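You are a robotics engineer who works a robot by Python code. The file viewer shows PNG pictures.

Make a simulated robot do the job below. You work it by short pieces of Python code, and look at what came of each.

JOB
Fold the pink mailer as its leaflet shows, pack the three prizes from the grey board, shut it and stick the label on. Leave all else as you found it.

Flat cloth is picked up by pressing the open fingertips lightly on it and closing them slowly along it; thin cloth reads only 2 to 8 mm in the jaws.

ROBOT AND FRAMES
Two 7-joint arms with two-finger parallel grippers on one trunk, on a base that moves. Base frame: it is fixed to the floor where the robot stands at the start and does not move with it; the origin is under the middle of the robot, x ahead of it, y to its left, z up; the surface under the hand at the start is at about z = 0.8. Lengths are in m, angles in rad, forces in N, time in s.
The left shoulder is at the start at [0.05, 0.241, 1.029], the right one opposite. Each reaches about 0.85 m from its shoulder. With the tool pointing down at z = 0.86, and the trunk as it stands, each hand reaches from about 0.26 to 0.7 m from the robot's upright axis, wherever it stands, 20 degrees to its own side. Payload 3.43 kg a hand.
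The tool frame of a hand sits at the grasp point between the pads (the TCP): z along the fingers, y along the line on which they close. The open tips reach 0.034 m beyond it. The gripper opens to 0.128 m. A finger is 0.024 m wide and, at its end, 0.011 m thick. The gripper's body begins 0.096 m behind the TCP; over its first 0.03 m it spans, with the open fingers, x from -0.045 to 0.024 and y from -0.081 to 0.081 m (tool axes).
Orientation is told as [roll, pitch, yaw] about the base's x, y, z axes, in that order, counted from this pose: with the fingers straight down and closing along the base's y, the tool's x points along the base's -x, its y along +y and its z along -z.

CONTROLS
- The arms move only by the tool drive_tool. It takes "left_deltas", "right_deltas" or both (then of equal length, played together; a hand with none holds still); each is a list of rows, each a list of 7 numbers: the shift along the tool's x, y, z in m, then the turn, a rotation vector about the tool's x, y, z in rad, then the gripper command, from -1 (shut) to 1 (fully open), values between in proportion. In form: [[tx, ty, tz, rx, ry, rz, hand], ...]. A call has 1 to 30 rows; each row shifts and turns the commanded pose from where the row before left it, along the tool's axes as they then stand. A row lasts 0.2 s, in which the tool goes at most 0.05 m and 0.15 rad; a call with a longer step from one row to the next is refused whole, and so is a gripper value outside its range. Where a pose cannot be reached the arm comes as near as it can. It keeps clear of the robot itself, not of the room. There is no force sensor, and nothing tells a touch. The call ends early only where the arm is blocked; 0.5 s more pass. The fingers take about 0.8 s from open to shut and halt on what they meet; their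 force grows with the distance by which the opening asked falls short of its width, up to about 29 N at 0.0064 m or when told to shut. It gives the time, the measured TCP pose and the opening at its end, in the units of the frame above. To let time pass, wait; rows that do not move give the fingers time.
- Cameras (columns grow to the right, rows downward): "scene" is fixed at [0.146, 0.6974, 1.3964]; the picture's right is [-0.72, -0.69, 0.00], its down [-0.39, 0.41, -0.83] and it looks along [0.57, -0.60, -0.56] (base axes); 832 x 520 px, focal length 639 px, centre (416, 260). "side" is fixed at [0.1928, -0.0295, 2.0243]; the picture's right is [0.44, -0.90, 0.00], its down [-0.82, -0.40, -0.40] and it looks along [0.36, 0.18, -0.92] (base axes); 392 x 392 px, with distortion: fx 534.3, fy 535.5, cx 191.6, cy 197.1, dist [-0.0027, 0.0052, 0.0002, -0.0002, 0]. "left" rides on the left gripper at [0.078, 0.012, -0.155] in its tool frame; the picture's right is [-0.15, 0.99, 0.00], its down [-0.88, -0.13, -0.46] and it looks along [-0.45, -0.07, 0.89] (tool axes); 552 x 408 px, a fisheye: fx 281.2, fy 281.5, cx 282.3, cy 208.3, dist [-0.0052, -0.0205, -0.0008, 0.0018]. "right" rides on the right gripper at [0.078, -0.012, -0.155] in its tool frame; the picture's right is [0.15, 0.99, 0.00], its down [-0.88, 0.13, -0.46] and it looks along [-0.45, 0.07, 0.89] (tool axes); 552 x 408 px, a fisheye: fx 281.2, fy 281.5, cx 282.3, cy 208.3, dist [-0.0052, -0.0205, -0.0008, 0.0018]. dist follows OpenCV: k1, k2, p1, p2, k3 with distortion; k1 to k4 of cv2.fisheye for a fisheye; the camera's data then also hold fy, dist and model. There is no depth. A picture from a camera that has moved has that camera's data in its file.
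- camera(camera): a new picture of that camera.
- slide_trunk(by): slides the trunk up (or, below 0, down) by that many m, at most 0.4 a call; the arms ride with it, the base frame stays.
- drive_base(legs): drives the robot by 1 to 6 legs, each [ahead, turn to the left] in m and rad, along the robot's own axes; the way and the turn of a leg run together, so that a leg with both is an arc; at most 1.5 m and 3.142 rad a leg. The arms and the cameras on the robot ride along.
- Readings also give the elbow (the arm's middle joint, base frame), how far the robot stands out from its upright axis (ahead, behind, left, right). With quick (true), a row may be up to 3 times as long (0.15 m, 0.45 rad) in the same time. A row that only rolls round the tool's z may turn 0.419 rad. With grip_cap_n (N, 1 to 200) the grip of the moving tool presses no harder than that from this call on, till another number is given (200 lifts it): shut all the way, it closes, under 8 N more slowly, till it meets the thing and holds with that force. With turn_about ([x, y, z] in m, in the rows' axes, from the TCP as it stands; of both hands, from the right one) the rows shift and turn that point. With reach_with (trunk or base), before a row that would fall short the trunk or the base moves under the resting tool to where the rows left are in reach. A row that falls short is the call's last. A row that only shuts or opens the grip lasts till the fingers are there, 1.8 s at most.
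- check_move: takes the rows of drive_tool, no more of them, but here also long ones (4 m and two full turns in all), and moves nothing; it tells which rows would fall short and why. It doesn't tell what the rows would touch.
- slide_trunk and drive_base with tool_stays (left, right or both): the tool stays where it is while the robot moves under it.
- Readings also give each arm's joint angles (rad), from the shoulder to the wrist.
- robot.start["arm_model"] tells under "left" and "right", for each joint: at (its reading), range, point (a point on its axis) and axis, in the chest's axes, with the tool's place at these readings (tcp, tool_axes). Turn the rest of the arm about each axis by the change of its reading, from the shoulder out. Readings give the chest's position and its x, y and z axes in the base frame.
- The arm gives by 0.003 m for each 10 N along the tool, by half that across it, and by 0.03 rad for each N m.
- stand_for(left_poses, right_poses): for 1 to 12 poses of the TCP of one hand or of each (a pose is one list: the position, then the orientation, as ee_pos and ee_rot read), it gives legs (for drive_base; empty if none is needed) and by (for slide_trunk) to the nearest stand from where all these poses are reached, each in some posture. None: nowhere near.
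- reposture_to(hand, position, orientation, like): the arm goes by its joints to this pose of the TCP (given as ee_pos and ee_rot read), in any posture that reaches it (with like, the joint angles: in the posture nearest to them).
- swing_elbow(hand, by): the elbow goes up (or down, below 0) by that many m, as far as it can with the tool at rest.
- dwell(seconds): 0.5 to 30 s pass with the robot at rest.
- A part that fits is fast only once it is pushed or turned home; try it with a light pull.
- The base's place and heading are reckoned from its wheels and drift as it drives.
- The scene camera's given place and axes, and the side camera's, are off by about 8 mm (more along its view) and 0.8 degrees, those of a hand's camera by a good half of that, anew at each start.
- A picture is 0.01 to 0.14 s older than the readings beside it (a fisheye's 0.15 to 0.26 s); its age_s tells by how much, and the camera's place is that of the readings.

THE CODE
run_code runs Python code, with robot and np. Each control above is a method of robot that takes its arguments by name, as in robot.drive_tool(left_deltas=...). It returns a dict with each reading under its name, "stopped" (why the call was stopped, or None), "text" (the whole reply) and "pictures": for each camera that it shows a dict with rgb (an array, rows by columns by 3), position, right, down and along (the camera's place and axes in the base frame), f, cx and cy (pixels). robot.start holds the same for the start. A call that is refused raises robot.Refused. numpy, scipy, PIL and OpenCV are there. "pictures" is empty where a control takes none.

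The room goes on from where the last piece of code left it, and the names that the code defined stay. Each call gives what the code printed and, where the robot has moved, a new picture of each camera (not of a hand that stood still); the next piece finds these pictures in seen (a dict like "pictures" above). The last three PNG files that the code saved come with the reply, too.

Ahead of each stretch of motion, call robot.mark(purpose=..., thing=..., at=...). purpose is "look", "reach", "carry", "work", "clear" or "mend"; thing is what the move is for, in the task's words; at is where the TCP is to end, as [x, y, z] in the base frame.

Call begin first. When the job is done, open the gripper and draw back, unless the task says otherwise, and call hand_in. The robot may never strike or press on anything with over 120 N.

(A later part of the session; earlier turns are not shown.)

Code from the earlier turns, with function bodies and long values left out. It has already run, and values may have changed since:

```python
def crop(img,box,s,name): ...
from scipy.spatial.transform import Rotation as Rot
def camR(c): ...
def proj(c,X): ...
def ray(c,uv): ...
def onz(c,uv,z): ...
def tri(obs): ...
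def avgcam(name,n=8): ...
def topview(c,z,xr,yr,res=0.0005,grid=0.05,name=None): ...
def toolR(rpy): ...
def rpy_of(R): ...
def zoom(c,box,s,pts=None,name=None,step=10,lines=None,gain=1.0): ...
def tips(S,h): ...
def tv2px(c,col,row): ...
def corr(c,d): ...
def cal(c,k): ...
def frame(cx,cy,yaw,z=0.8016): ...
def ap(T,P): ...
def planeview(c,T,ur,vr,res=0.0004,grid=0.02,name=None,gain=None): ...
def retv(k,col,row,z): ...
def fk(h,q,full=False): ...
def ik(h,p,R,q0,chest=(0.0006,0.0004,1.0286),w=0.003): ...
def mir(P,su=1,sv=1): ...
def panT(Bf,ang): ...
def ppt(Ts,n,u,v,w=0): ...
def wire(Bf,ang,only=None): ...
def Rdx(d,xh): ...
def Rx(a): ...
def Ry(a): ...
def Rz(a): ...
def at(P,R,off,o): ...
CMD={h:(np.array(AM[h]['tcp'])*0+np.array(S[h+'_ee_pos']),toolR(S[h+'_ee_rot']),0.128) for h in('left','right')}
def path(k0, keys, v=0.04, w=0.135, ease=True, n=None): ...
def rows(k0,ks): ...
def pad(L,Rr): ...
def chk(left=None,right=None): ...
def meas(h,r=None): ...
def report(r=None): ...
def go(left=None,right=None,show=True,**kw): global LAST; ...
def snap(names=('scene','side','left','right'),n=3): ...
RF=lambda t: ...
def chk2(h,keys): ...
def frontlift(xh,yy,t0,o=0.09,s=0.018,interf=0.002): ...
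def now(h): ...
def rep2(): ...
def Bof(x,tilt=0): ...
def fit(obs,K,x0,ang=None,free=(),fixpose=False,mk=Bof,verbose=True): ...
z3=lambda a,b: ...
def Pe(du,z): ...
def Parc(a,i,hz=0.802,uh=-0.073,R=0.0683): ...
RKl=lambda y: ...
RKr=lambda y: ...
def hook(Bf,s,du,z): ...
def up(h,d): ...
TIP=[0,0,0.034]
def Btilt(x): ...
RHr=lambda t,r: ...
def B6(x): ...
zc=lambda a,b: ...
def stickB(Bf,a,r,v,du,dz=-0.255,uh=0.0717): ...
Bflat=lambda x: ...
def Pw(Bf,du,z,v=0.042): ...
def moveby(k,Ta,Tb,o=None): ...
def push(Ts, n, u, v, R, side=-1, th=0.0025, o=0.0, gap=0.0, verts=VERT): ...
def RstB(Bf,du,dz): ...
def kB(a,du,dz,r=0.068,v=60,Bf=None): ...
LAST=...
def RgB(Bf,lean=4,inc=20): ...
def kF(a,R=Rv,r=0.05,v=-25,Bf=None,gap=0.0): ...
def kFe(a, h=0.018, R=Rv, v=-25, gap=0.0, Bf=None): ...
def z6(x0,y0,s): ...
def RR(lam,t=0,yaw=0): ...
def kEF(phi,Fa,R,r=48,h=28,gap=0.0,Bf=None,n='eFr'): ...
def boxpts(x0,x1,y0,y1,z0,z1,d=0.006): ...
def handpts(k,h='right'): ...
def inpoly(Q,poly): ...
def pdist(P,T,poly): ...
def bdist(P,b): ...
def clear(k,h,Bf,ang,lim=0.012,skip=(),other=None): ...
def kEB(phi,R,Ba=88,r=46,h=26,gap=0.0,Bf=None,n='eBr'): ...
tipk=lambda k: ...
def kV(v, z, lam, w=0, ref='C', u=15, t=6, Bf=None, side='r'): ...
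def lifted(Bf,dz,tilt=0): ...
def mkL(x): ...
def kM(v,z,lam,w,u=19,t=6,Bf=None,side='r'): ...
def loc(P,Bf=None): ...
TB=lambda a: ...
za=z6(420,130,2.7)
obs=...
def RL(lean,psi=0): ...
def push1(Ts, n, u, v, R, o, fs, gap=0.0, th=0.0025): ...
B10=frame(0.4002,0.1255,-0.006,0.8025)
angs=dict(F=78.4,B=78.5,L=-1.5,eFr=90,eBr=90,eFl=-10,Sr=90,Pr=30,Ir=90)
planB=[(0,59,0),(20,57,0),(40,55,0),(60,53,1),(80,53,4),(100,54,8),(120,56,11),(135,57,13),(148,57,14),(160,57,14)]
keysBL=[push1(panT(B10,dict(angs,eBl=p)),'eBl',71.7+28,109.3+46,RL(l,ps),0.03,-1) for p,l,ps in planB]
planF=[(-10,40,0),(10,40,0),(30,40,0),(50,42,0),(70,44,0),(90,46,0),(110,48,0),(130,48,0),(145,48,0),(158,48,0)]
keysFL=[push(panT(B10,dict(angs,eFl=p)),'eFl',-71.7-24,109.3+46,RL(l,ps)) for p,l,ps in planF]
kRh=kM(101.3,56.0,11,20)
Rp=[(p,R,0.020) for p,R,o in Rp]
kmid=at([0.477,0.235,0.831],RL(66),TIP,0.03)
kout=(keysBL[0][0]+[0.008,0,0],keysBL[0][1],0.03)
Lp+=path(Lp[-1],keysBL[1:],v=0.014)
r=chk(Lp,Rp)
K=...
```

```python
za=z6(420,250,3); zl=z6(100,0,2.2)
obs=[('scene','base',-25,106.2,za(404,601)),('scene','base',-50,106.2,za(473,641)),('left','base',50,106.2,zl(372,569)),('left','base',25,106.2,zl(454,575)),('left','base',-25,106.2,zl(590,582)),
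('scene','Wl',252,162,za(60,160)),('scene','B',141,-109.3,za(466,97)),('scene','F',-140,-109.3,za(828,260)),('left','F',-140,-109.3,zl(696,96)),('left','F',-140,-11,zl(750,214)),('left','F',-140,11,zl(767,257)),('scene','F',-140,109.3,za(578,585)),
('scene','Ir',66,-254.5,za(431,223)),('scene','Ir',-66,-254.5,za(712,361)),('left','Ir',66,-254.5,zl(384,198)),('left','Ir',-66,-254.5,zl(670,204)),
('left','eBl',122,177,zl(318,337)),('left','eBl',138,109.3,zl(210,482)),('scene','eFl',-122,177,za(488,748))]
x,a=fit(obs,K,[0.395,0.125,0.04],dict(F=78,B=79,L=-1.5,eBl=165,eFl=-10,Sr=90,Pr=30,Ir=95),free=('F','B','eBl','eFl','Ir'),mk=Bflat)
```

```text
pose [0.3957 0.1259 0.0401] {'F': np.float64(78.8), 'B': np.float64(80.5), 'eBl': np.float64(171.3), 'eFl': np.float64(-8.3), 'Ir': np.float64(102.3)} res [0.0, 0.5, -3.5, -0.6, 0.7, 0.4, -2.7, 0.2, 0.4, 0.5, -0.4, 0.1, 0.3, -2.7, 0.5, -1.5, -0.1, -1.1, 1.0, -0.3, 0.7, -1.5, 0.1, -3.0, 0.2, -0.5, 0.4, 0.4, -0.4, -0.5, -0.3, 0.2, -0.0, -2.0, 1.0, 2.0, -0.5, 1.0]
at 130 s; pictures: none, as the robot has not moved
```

```python
B12=frame(0.3957,0.1259,0.040,0.8025); Bmid=frame(0.398,0.1257,0.017,0.8025)
angs=dict(F=78.8,B=80,L=-1.5,eFr=90,eBr=90,eFl=-9,Sr=90,Pr=30,Ir=100)
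ret=[push1(panT(B12,dict(angs,eBl=p)),'eBl',71.7+28,109.3+46,RL(l,ps),0.03,-1) for p,l,ps in [(150,57,13),(128,56,11),(105,53,7),(85,50,3)]]
planF=[(10,38,0),(30,39,0),(50,41,0),(70,43,0),(90,46,0),(110,48,0),(128,48,0),(142,48,0),(153,48,0)]
kF0=push(panT(B12,angs),'eFl',-71.7-30,109.3+46,RL(37),gap=0.003)
rnd=[at([0.375,0.295,0.838],RL(44),TIP,0.0),at([0.325,0.325,0.832],RL(37),TIP,0.0),at([0.278,0.312,0.826],RL(35),TIP,0.0),kF0]
keysFL=[push(panT(B12 if p<20 else Bmid,dict(angs,eFl=p)),'eFl',-71.7-(28 if p<40 else 24),109.3+46,RL(l,ps)) for p,l,ps in planF]
Lp=path(CMD['left'],ret+rnd,v=0.022)
for k in Lp: print(tipk(k).round(3),round(k[2],3),clear(k,'left',B12,dict(angs,eBl=85),lim=0.012))
Lp2=path(Lp[-1],keysFL,v=0.014)
r=chk(Lp+Lp2,None)
```

```text
[0.423 0.194 0.835] 0.03 f+/eBl:7 f-/eBl:0
[0.408 0.21  0.837] 0.03 f-/eBl:0
[0.401 0.231 0.838] 0.03 f-/eBl:0
[0.402 0.252 0.838] 0.03 f-/eBl:4
[0.394 0.272 0.838] 0.017 
[0.38  0.29  0.838] 0.001 
[0.364 0.305 0.837] 0.0 
[0.346 0.318 0.835] 0.0 
[0.326 0.325 0.832] 0.0 
[0.303 0.323 0.83 ] 0.0 
[0.282 0.316 0.827] 0.0 f-/eFl:10
[0.275 0.304 0.825] 0.0 
[0.272 0.281 0.824] 0.0 f-/eFl:11
[0.272 0.27  0.824] 0.0 f-/eFl:6
27 rows: every row is in reach
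at 130 s; pictures: scene, side
```

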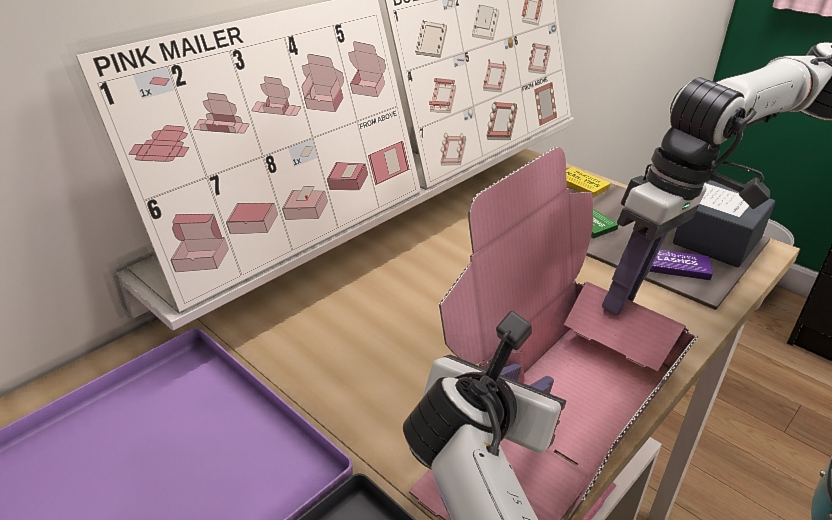

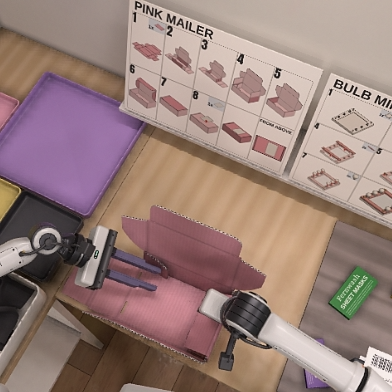

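```python
robot.mark(purpose='work',thing='front left ear of the pink mailer',at=keysFL[-1][0].tolist())
Lp2=path(Lp[-1],keysFL[:-2],v=0.014)
go(Lp+Lp2,None)
K=snap()
ang0=dict(angs,eBl=88,eFl=128)
a=zoom(K['scene'],(420,250,740,520),3,lines=wire(Bmid,ang0,only=['base','F','Sr','Pr','Ir','B','eBl','eFl']),name='a.png',step=50,gain=1.2)
c=zoom(K['left'],(100,0,552,300),2.2,lines=wire(Bmid,ang0,only=['base','F','B','eBl','eFl']),name='c.png',step=50)
b=zoom(K['right'],(280,0,552,280),3.3,lines=wire(Bmid,ang0,only=['base','F','B','eBl','eFl']),name='b.png',step=50)
```

```text
>> ["left joints allow a turn about the tool's z of: [1.745, -4.189]"]
left pos [0.3652 0.242  0.8581] err mm [ 0.9 -0.7  0.6] rot err deg [ 0.04 -0.15 -0.16] open 0.0002 q [ 1.57  1.49 -1.62  2.   -0.81  1.17 -1.24]
right pos [0.417  0.0192 0.8953] err mm [1.9 1.6 3.6] rot err deg [ 0.4  -0.19 -0.36] open 0.021 q [ 1.81  0.33 -1.53  1.78 -1.41  1.43 -1.67]
t 135.5 stopped None chest [-0.0016, 0.0011, 1.0286] base [-0.0007, -0.0022, -0.001]
at 136 s; pictures: scene, left, side, a.png, c.png, b.png
```

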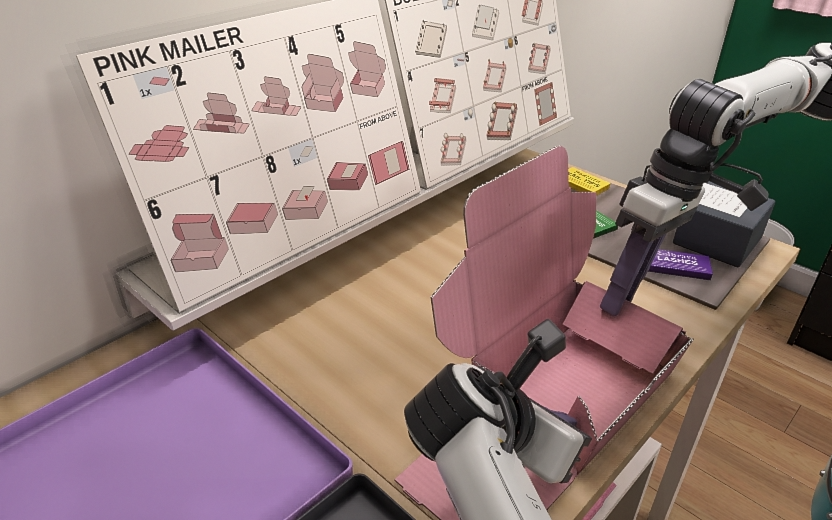

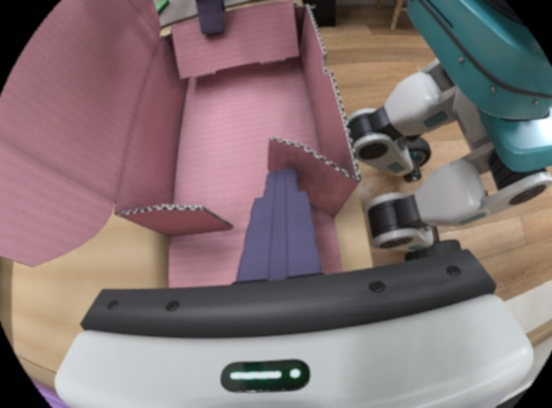

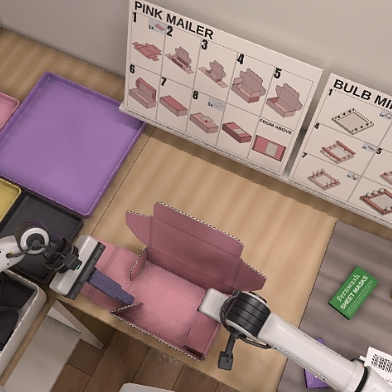

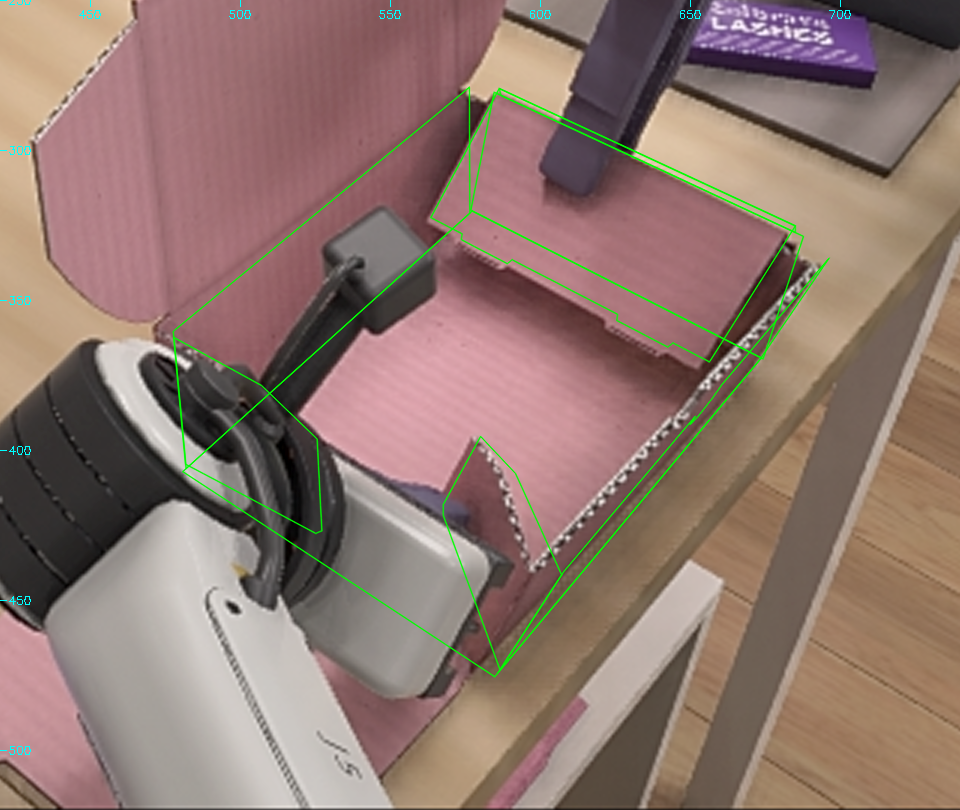

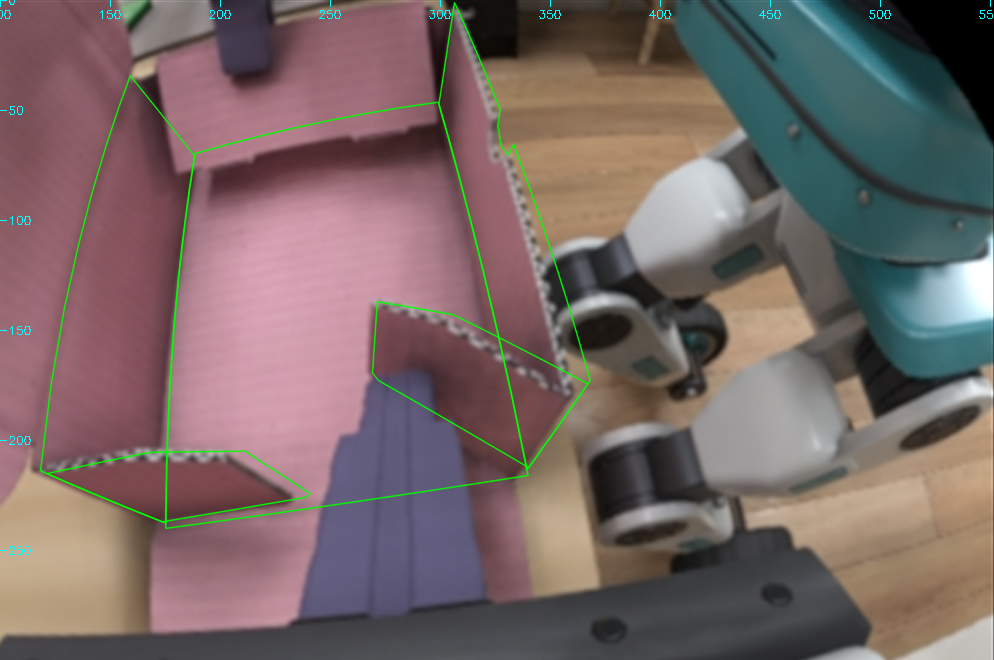

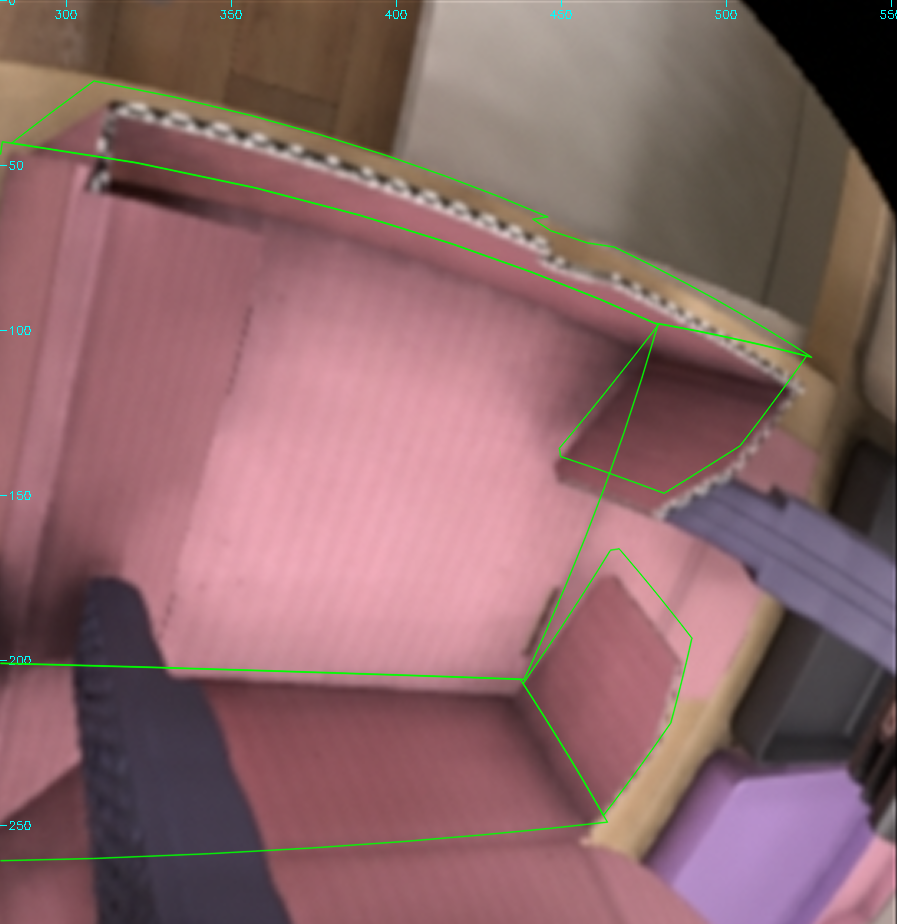

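```python
za=z6(420,250,3); zl=z6(100,0,2.2); zr=z6(280,0,3.3)
obs=[('scene','Wl',252,162,za(34,142)),('scene','B',141,-109.3,za(462,93)),('scene','B',141,109.3,za(158,322)),('scene','F',-140,-109.3,za(811,262)),('scene','F',-140,109.3,za(535,570)),
('left','F',-140,109.3,zl(571,393)),('left','B',141,109.3,zl(34,466)),('right','F',-140,-109.3,zr(112,105)),('right','F',-140,109.3,zr(800,390)),('right','B',141,109.3,zr(586,841)),('right','base',71.7,109.3,zr(515,697)),('left','base',71.7,109.3,zl(160,521)),
('scene','Ir',66,-254.5,za(428,225)),('scene','Ir',-66,-254.5,za(699,368)),('left','Ir',66,-254.5,zl(177,173)),('left','Ir',-66,-254.5,zl(436,122)),
('left','eFl',-122,177,zl(375,304)),('scene','eFl',-122,177,za(476,438)),('right','eFl',-122,177,zr(660,517)),('right','eFl',-75,176,zr(557,472)),
('left','eBl',122,177,zl(296,499)),('right','eBl',122,177,zr(682,664)),('right','eBl',75,176,zr(610,574))]
obs[-3]=('left','eBl',122,177,zl(228,458)); obs.append(('left','eBl',75,176,zl(296,499)))
x,a=fit(obs,K,[0.402,0.127,0.0],dict(F=82,B=79,L=-1.5,eBl=88,eFl=128,Sr=90,Pr=30,Ir=100),free=('F','B','eBl','eFl','Ir'),mk=Bflat)
B13=Bflat(x); ang13=dict(a,eFr=90,eBr=90)
```

```text
pose [ 0.4023  0.1283 -0.0014] {'F': np.float64(79.2), 'B': np.float64(80.3), 'eBl': np.float64(89.2), 'eFl': np.float64(131.6), 'Ir': np.float64(110.0)} res [-0.4, -0.4, 0.7, -2.3, 0.4, 0.9, 2.2, -0.9, 1.4, -1.0, -0.5, 1.1, -2.4, 3.1, 0.7, -0.9, 2.3, -1.8, 3.2, -1.4, 0.1, -1.0, -2.6, 2.0, 0.7, -1.4, 1.1, -0.5, -1.2, 0.8, -1.3, -0.1, -2.6, 0.1, -1.2, -1.7, -0.6, -3.2, -1.0, -2.6, -0.6, -0.3, 0.5, -2.4, -0.2, -2.5, -0.9, 0.5]
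at 136 s; pictures: none, as the robot has not moved
```

```python
B13=frame(0.4023,0.1275,-0.002,0.8025)
angs=dict(F=79.5,B=80,L=-1.5,eFr=90,eBr=90,eFl=82,eBl=89,Sr=90,Pr=30,Ir=108)
kf=lambda p,l=48: push(panT(B13,dict(angs,eFl=p)),'eFl',-71.7-24,109.3+46,RL(l))
def kPress(z,w,lean=75,v=112,Bf=None,u=0):
    Bf=B13 if Bf is None else Bf
    return at(ap(Bf,np.array([u,v,z])/1000),Bf[:3,:3]@RL(lean),[-0.012,0,0.014],w/1000)
L1=path(CMD['left'],[kf(143),kf(156)],v=0.01)
keys=[kf(135),kf(112),kf(90,50),at([0.385,0.268,0.85],RL(56),TIP,0.0),at([0.395,0.268,0.885],RL(66),TIP,0.03),kPress(82,70,73,v=122),kPress(74,70)]
L2=path(L1[-1],keys,v=0.02)
for k in L2[3:]: print(tipk(k).round(3),round(k[2],3),clear(k,'left',B13,angs,lim=0.012))
print(clear(kPress(63,47),'left',B13,dict(angs,F=90,B=90),lim=0.03,other=CMD['right']))
r=chk(L1+L2+[kPress(63,47)],None)
```

```text
[0.377 0.26  0.84 ] 0.0 f+/eFl:8 f-/eFl:7 body/basket:10
[0.386 0.268 0.853] 0.001 body/basket:11
[0.392 0.268 0.878] 0.019 
[0.397 0.264 0.886] 0.04 
[0.401 0.242 0.889] 0.063 f+/eFl:6 f-/eBl:10
[0.402 0.223 0.889] 0.07 f+/eFl:9 f-/eBl:8
[0.402 0.217 0.883] 0.07 f+/eFl:5 f-/eBl:4 body/basket:12
f+/eFl:0 f+/eBl:30 f-/eBl:1 f-/Wl:28 body/basket:7
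15 rows: every row is in reach
at 136 s; pictures: scene, side
```

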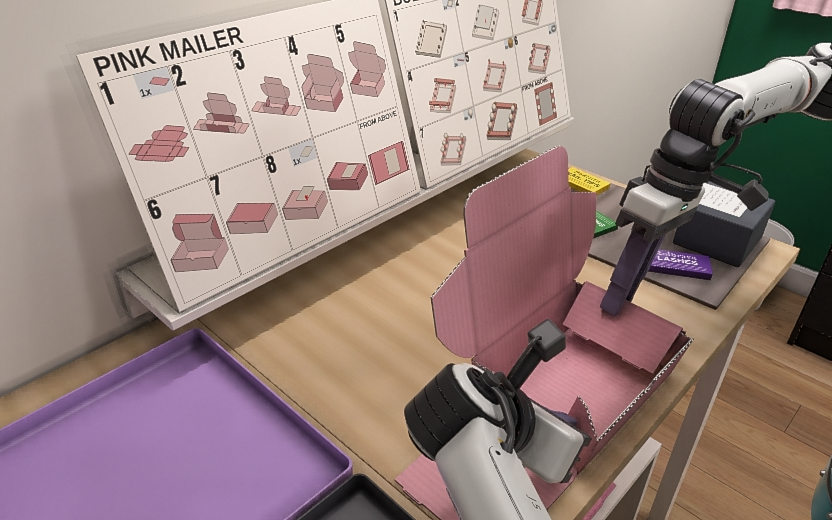

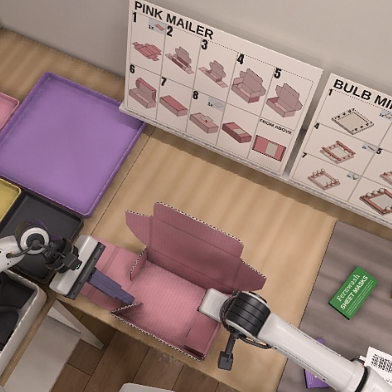

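```python
robot.mark(purpose='work',thing='front left ear of the pink mailer',at=L1[-1][0].tolist())
go(L1,None,show=False)
robot.mark(purpose='reach',thing='left ears of the pink mailer, to hold the front and back walls upright',at=L2[-1][0].tolist())
go(L2,None)
print({k:v for k,v in LAST.items() if 'elbow' in k})
K=snap()
c=zoom(K['left'],(100,0,552,300),2.2,lines=wire(B13,angs,only=['base','F','B','eBl','eFl']),name='c.png',step=50)
b=zoom(K['right'],(380,60,552,280),4.3,lines=wire(B13,angs,only=['base','F','B','eBl','eFl']),name='b.png',step=50)
a=zoom(K['side'],(70,230,200,350),7,name='a.png',step=50)
```

```text
>> ["left joints allow a turn about the tool's z of: [1.745, -4.189]"]
>> ["left joints allow a turn about the tool's z of: [1.222, -4.887]"]
left pos [0.4036 0.2506 0.8927] err mm [1.1 0.7 1. ] rot err deg [-0.    0.01 -0.33] open 0.0699 q [ 1.51  1.41 -1.74  1.7  -0.24  1.24 -1.73]
right pos [0.4166 0.0194 0.8951] err mm [1.5 1.8 3.4] rot err deg [ 0.17 -0.02 -0.27] open 0.0208 q [ 1.8   0.33 -1.53  1.78 -1.42  1.44 -1.67]
t 139.7 stopped None chest [-0.0015, 0.0011, 1.0288] base [-0.0007, -0.0022, -0.001]
{'left_elbow': [0.118, 0.5447, 1.0195], 'right_elbow': [0.3418, -0.3199, 1.0993]}
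at 140 s; pictures: scene, left, side, c.png, b.png, a.png
```

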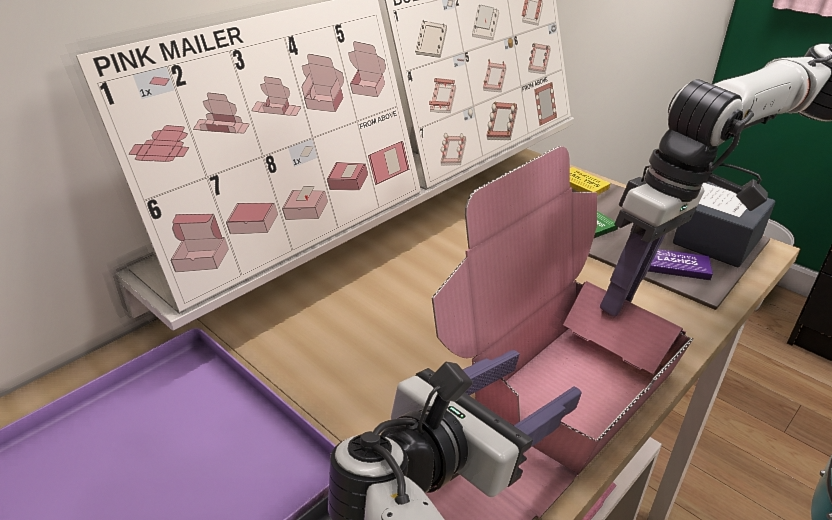

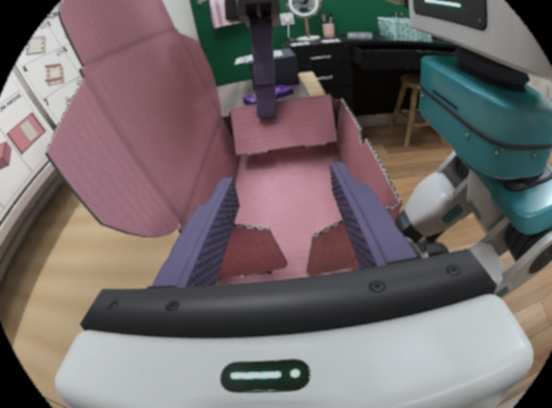

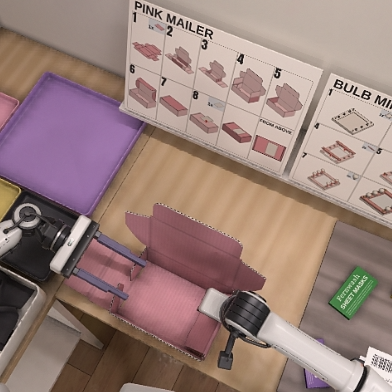

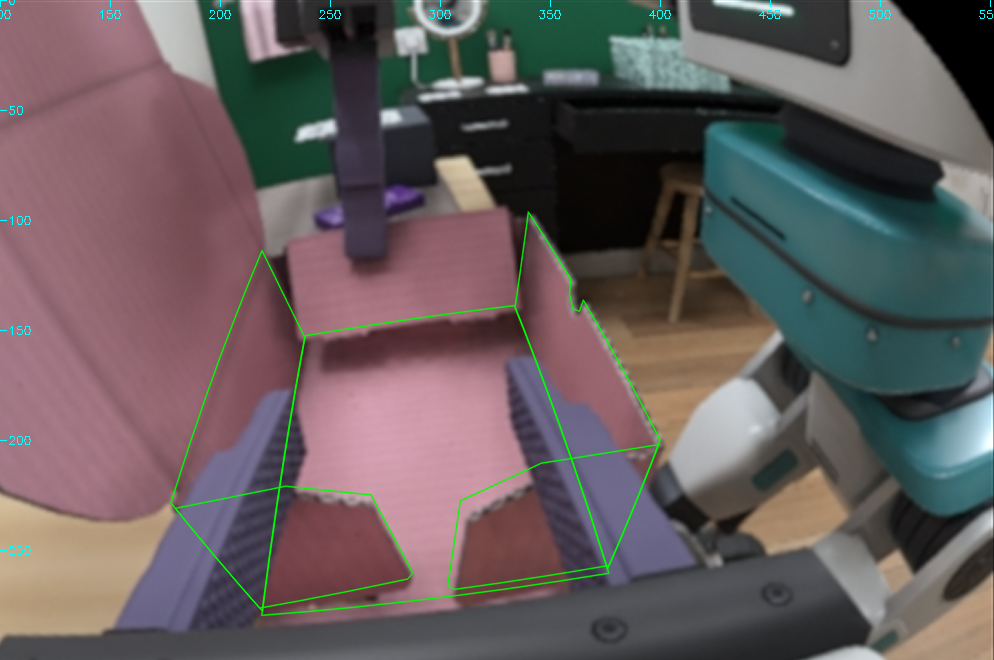

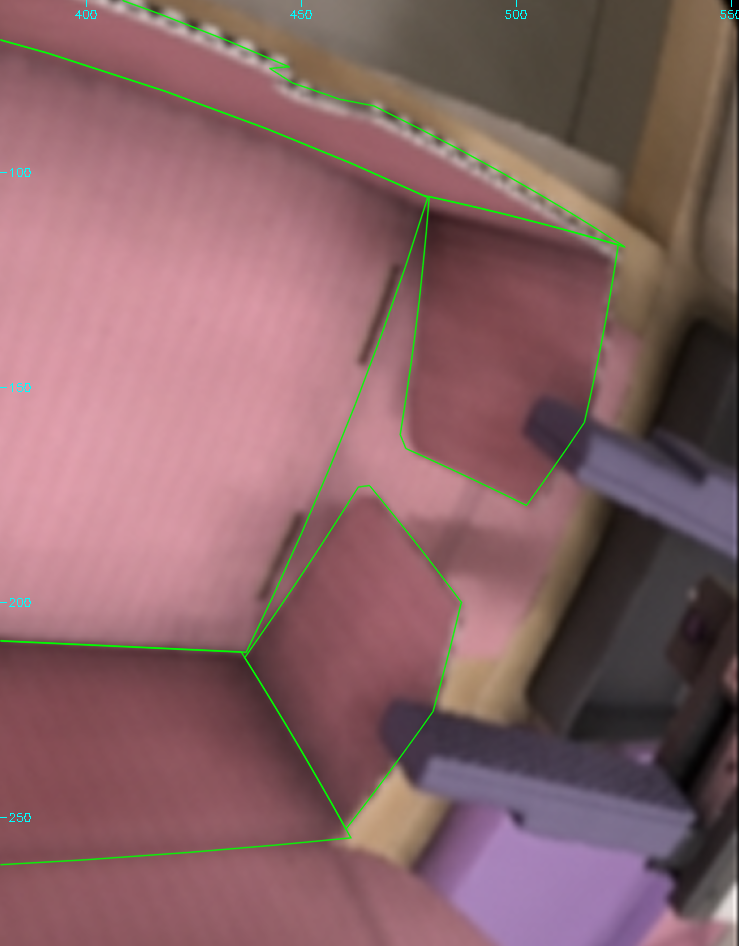

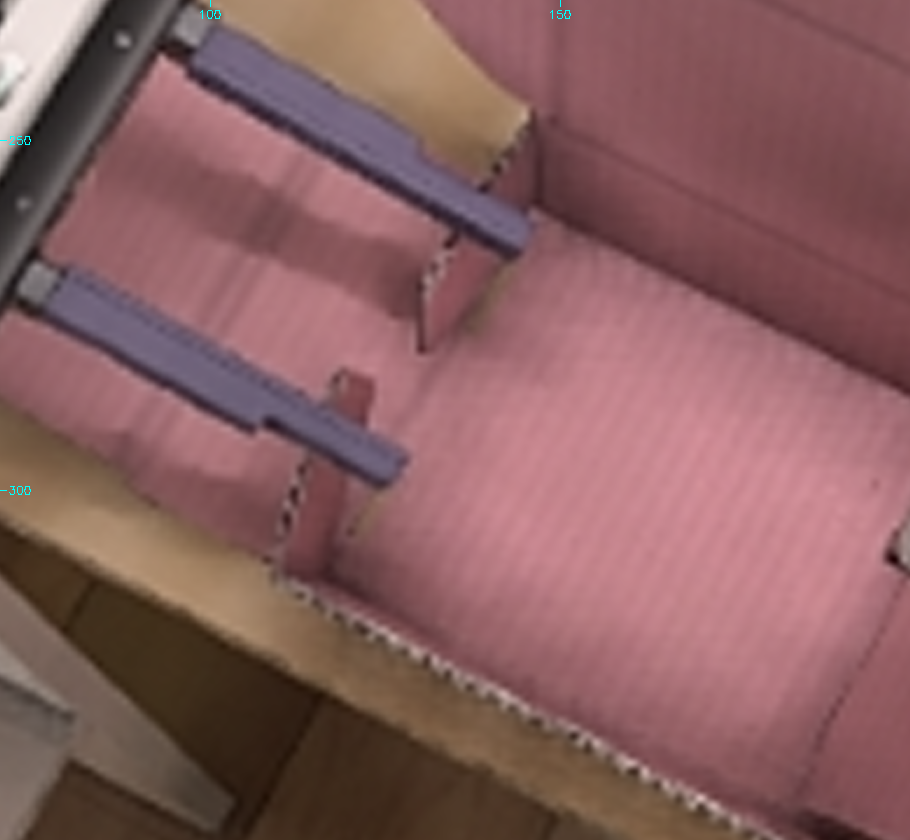

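```python
def kPress(z,w,lean=75,v=112,Bf=None,u=0,roll=-1.5):
    Bf=B13 if Bf is None else Bf
    return at(ap(Bf,np.array([u,v,z])/1000),Bf[:3,:3]@Ry(roll)@RL(lean),[-0.012,0,0.014],w/1000)
print(loc(tipk((*meas('right')[:2],0)),B13), loc(tipk(CMD['right']),B13))
kRe=kM(101.5,63.5,16,27,u=17,Bf=B13)
Rp=[(p,R,0.027) for p,R,o in path(CMD['right'],[kRe],n=3)]
Lp=[kPress(z,w,u=-1) for z,w in [(73,70),(71.5,70),(70,66.5),(68.7,63),(67.4,59.5),(66.1,56),(64.8,52.5),(63.5,49),(62.5,49),(62,49)]]
robot.mark(purpose='work',thing='left ears of the pink mailer, to hold the front and back walls upright',at=Lp[-1][0].tolist())
go(Lp,Rp)
K=snap()
ang0=dict(angs,F=90,B=90,eFl=78,eBl=88)
c=zoom(K['left'],(100,0,552,300),2.2,lines=wire(B13,ang0,only=['base','F','B','eBl','eFl']),name='c.png',step=50)
b=zoom(K['right'],(250,0,552,280),3.2,lines=wire(B13,ang0,only=['base','F','B','eBl','eFl']),name='b.png',step=50)
a=zoom(K['scene'],(420,130,740,500),2.7,lines=wire(B13,ang0,only=['base','F','B','L','T','Wl']),name='a.png',step=50,gain=1.2)
```

```text
[  18.1 -101.5   59.4] [  16.5 -103.4   56. ]
>> ["left joints allow a turn about the tool's z of: [1.222, -4.887]", "right joints allow a turn about the tool's z of: [5.585, -1.222]"]
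left pos [0.4018 0.2499 0.8822] err mm [ 0.7 -0.   2.5] rot err deg [-0.27 -0.68 -0.16] open 0.0486 q [ 1.48  1.42 -1.74  1.71 -0.24  1.22 -1.8 ]
right pos [0.4163 0.017  0.8982] err mm [ 0.6  0.4 -0.3] rot err deg [-0.3  -0.13 -0.09] open 0.0275 q [ 1.78  0.39 -1.5   1.83 -1.42  1.38 -1.7 ]
t 141.9 stopped None chest [-0.0015, 0.0011, 1.0288] base [-0.0007, -0.0022, -0.001]
at 142 s; pictures: scene, right, left, side, c.png, b.png, a.png
```

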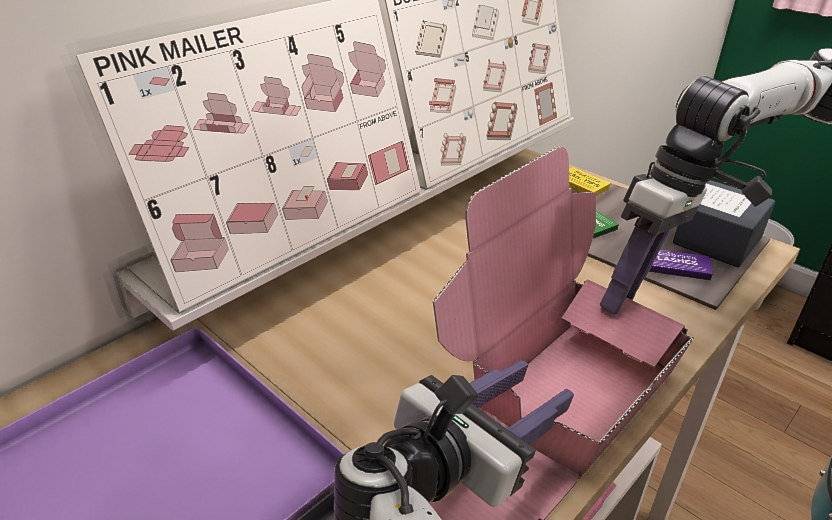

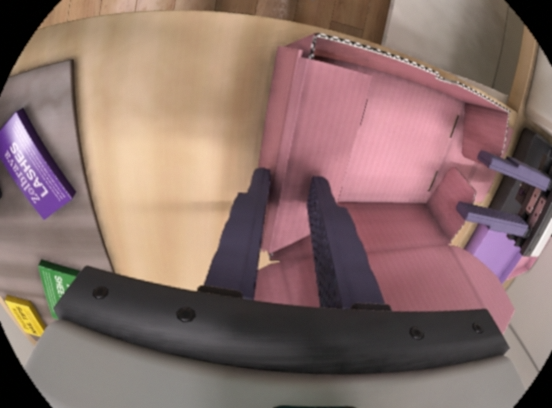

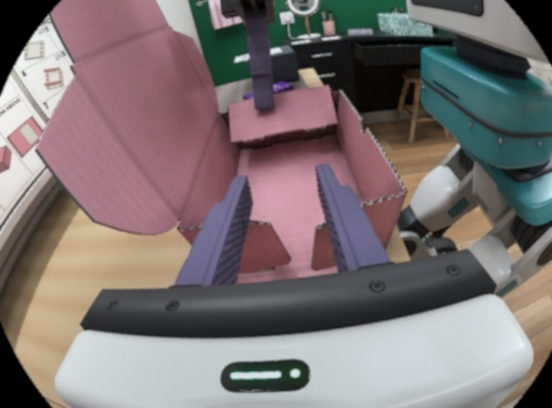

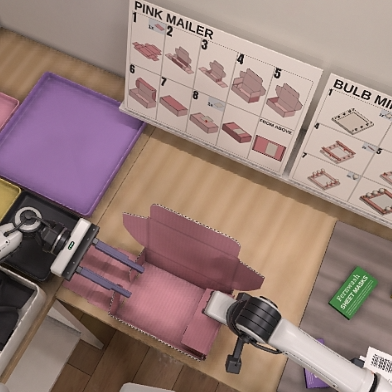

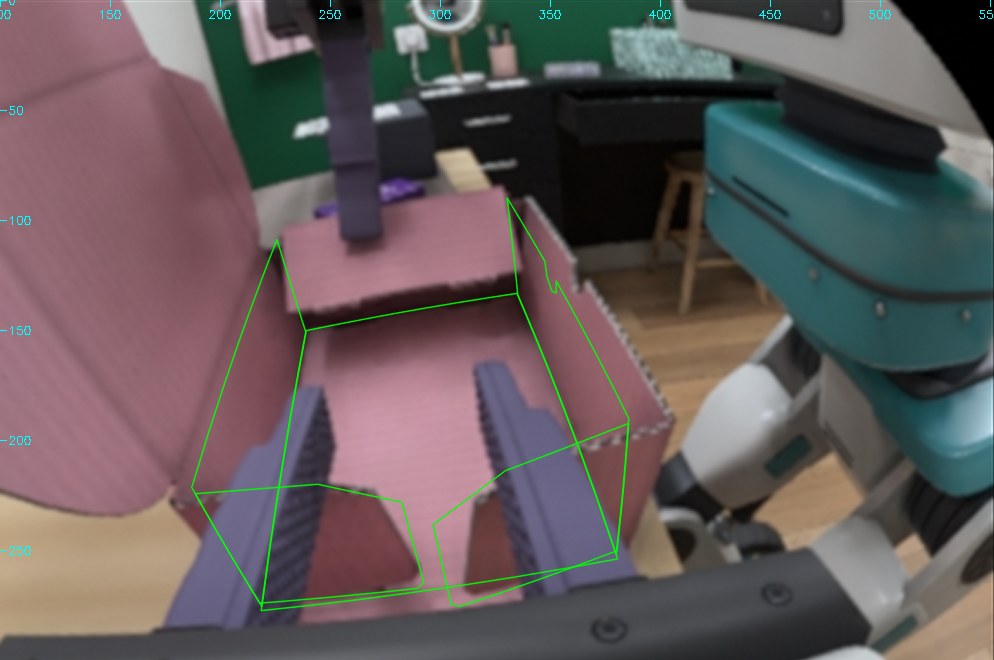

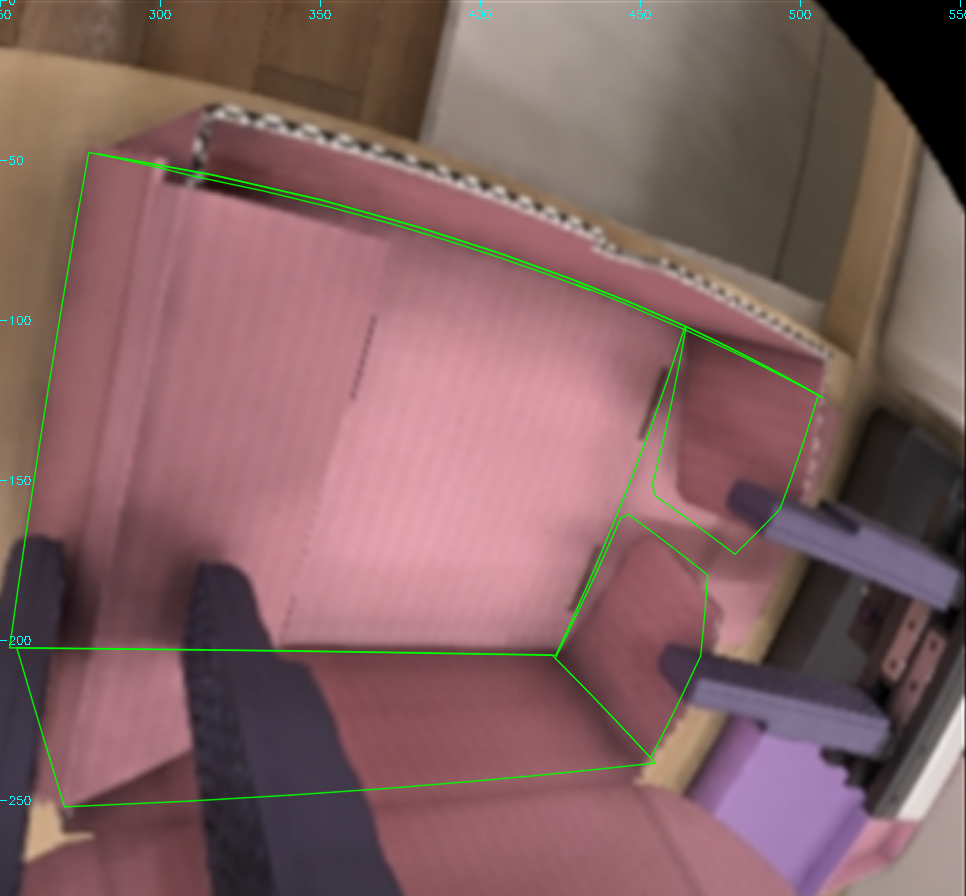

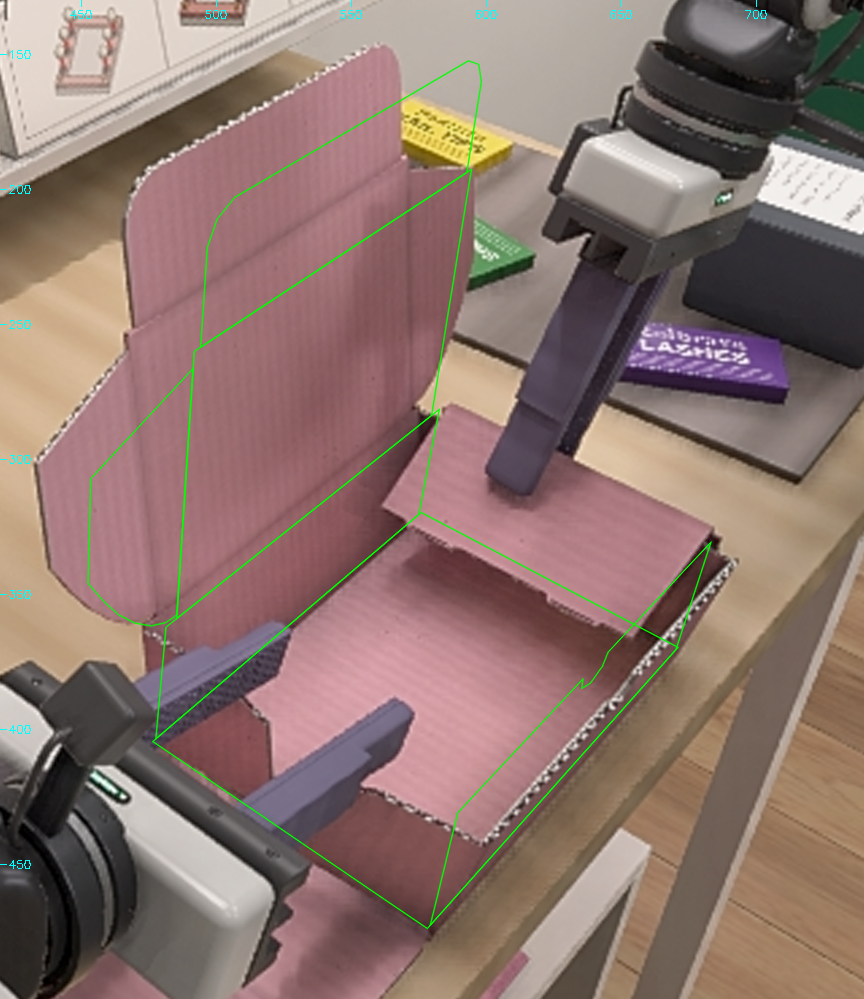

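```python
K=snap(n=5)
b=zoom(K['right'],(440,90,540,250),6,name='b.png',step=10,gain=1.3)
a=zoom(K['scene'],(465,345,610,480),6.5,name='a.png',step=10,gain=1.3)
c=zoom(K['side'],(95,235,160,325),10,name='c.png',step=10,gain=1.3)
p,R,o=meas('left')
for s in(1,-1): print([loc(p+R@np.array([-0.012,s*(o/2+d),z]),B13) for d in(0,0.011) for z in(0.034,0.014)])
```

```text
[array([-24.3,  92.6,  58.5]), array([-24.5, 112. ,  63.6]), array([-35.3,  92.7,  58.1]), array([-35.5, 112. ,  63.2])]
[array([24.2, 92.5, 60.4]), array([ 24.1, 111.8,  65.5]), array([35.2, 92.5, 60.8]), array([ 35.1, 111.8,  65.9])]
at 142 s; pictures: b.png, a.png, c.png
```

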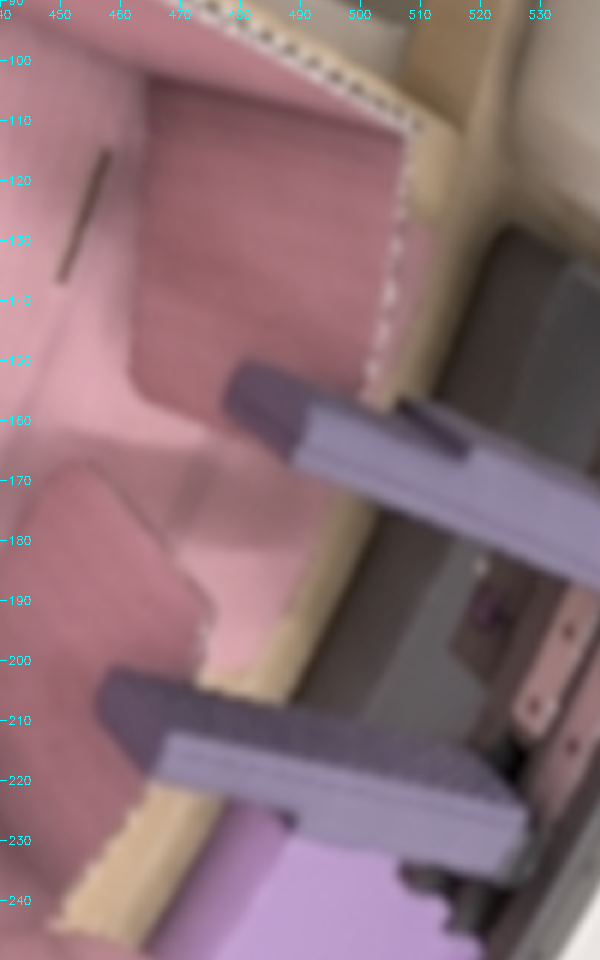

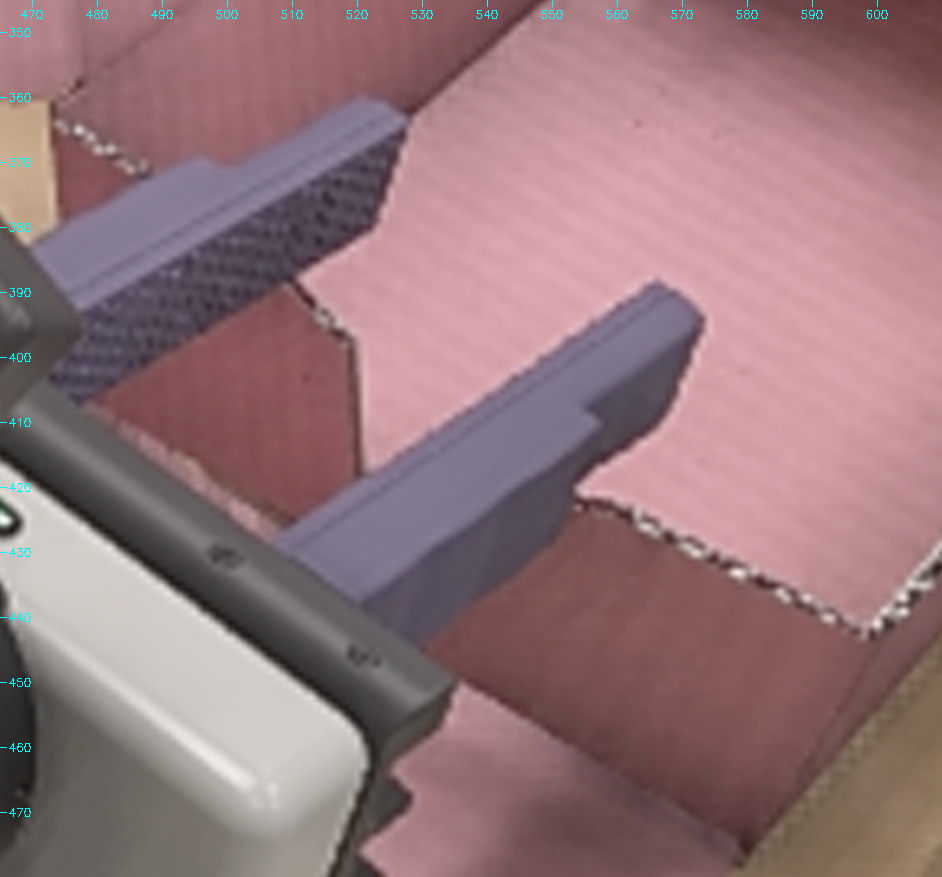

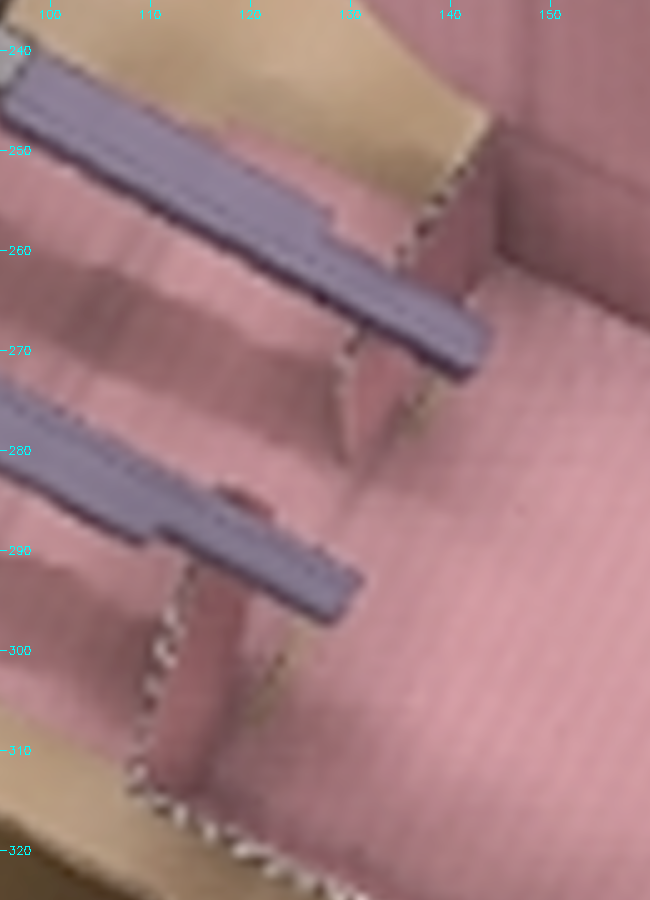

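```python
za=z6(465,345,6.5); zr=z6(440,90,6); zs=z6(95,235,10)
for nm,ob in [('back ear tip top',[('scene',za(352,340)),('right',zr(215,613)),('side',zs(338,382))]),
              ('back ear root top',[('scene',za(57,122)),('right',zr(55,920)),('side',zs(490,128))]),
              ('F top left',[('scene',za(872,632)),('right',zr(412,127)),('side',zs(135,790))]),
              ('F bottom left',[('scene',za(745,862)),('right',zr(150,72))]),
              ('near finger tip top/in corner',[('scene',za(658,282)),('right',zr(290,462)),('side',zs(361,578))]),
              ('far finger tip top/in corner',[('scene',za(408,120)),('right',zr(165,735)),('side',zs(470,378))])]:
    X,res=tri([(K[c],uv) for c,uv in ob]); print(nm,loc(X,B13),np.round(res,1).tolist())
print([loc(p+R@np.array([0.012,s*o/2,0.034]),B13) for s in(1,-1)])
for v in (116,118,120,122):
    d=ray(K['scene'],za(603,503))[0]; c0=K['scene']['position']; t=(0.1275+v/1000-c0[1])/d[1]; print('front corner if v',v,loc(c0+t*d,B13))
```

```text
back ear tip top [ 12.8 116.2  61. ] [[-0.9, -0.5], [0.3, -0.6], [0.1, 0.2]]
back ear root top [ 80.8 112.7  64.1] [[-0.7, -0.8], [1.1, -2.1], [0.7, -0.4]]
F top left [-85.3 111.5  63.9] [[-0.0, -0.0], [0.0, -0.1], [0.0, -0.0]]
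F bottom left [-73.6 114.1  -0.8] [[-1.4, -0.9], [0.1, -1.4]]
near finger tip top/in corner [-25.9  86.1  79.8] [[-0.7, 0.0], [0.7, -0.5], [0.4, 0.1]]
far finger tip top/in corner [24.7 85.5 81.6] [[-0.1, 0.5], [1.3, -1.3], [0.9, -0.6]]
[array([-25.2,  86.5,  81.7]), array([23.3, 86.4, 83.6])]
front corner if v 116 [-38.8 115.9  60.3]
front corner if v 118 [-39.8 117.9  62.7]
front corner if v 120 [-40.7 119.9  65.1]
front corner if v 122 [-41.6 121.9  67.5]
at 142 s; pictures: none, as the robot has not moved
```

```python
Lp=[kPress(z,w,u=-1,roll=-2.0) for z,w in [(61,49),(60,45.5),(58.8,42),(57.6,38.5),(56.4,35),(55.2,31.5),(54.2,28),(53.6,28),(53.4,28)]]
robot.mark(purpose='work',thing='left ears of the pink mailer, to hold the front and back walls upright',at=Lp[-1][0].tolist())
go(Lp,None)
K=snap()
ang0=dict(angs,F=90,B=90,eFl=78,eBl=88)
c=zoom(K['left'],(100,0,552,300),2.2,lines=wire(B13,ang0,only=['base','F','B','eBl','eFl']),name='c.png',step=50)
b=zoom(K['right'],(250,0,552,280),3.2,lines=wire(B13,ang0,only=['base','F','B','eBl','eFl']),name='b.png',step=50)
a=zoom(K['scene'],(420,130,740,500),2.7,lines=wire(B13,ang0,only=['base','F','B','L','T','Wl']),name='a.png',step=50,gain=1.2)
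```

```text
>> ["left joints allow a turn about the tool's z of: [1.222, -4.887]"]
left pos [0.401  0.2504 0.8746] err mm [-0.   0.5  3.5] rot err deg [-0.53 -0.69 -0.29] open 0.0276 q [ 1.46  1.41 -1.74  1.69 -0.23  1.22 -1.83]
right pos [0.4161 0.0169 0.8983] err mm [ 0.4  0.3 -0.2] rot err deg [-0.3  -0.19 -0.2 ] open 0.0275 q [ 1.78  0.39 -1.5   1.83 -1.42  1.38 -1.7 ]
t 143.7 stopped None chest [-0.0017, 0.0009, 1.0288] base [-0.0007, -0.0022, -0.001]
at 144 s; pictures: scene, left, side, c.png, b.png, a.png
```

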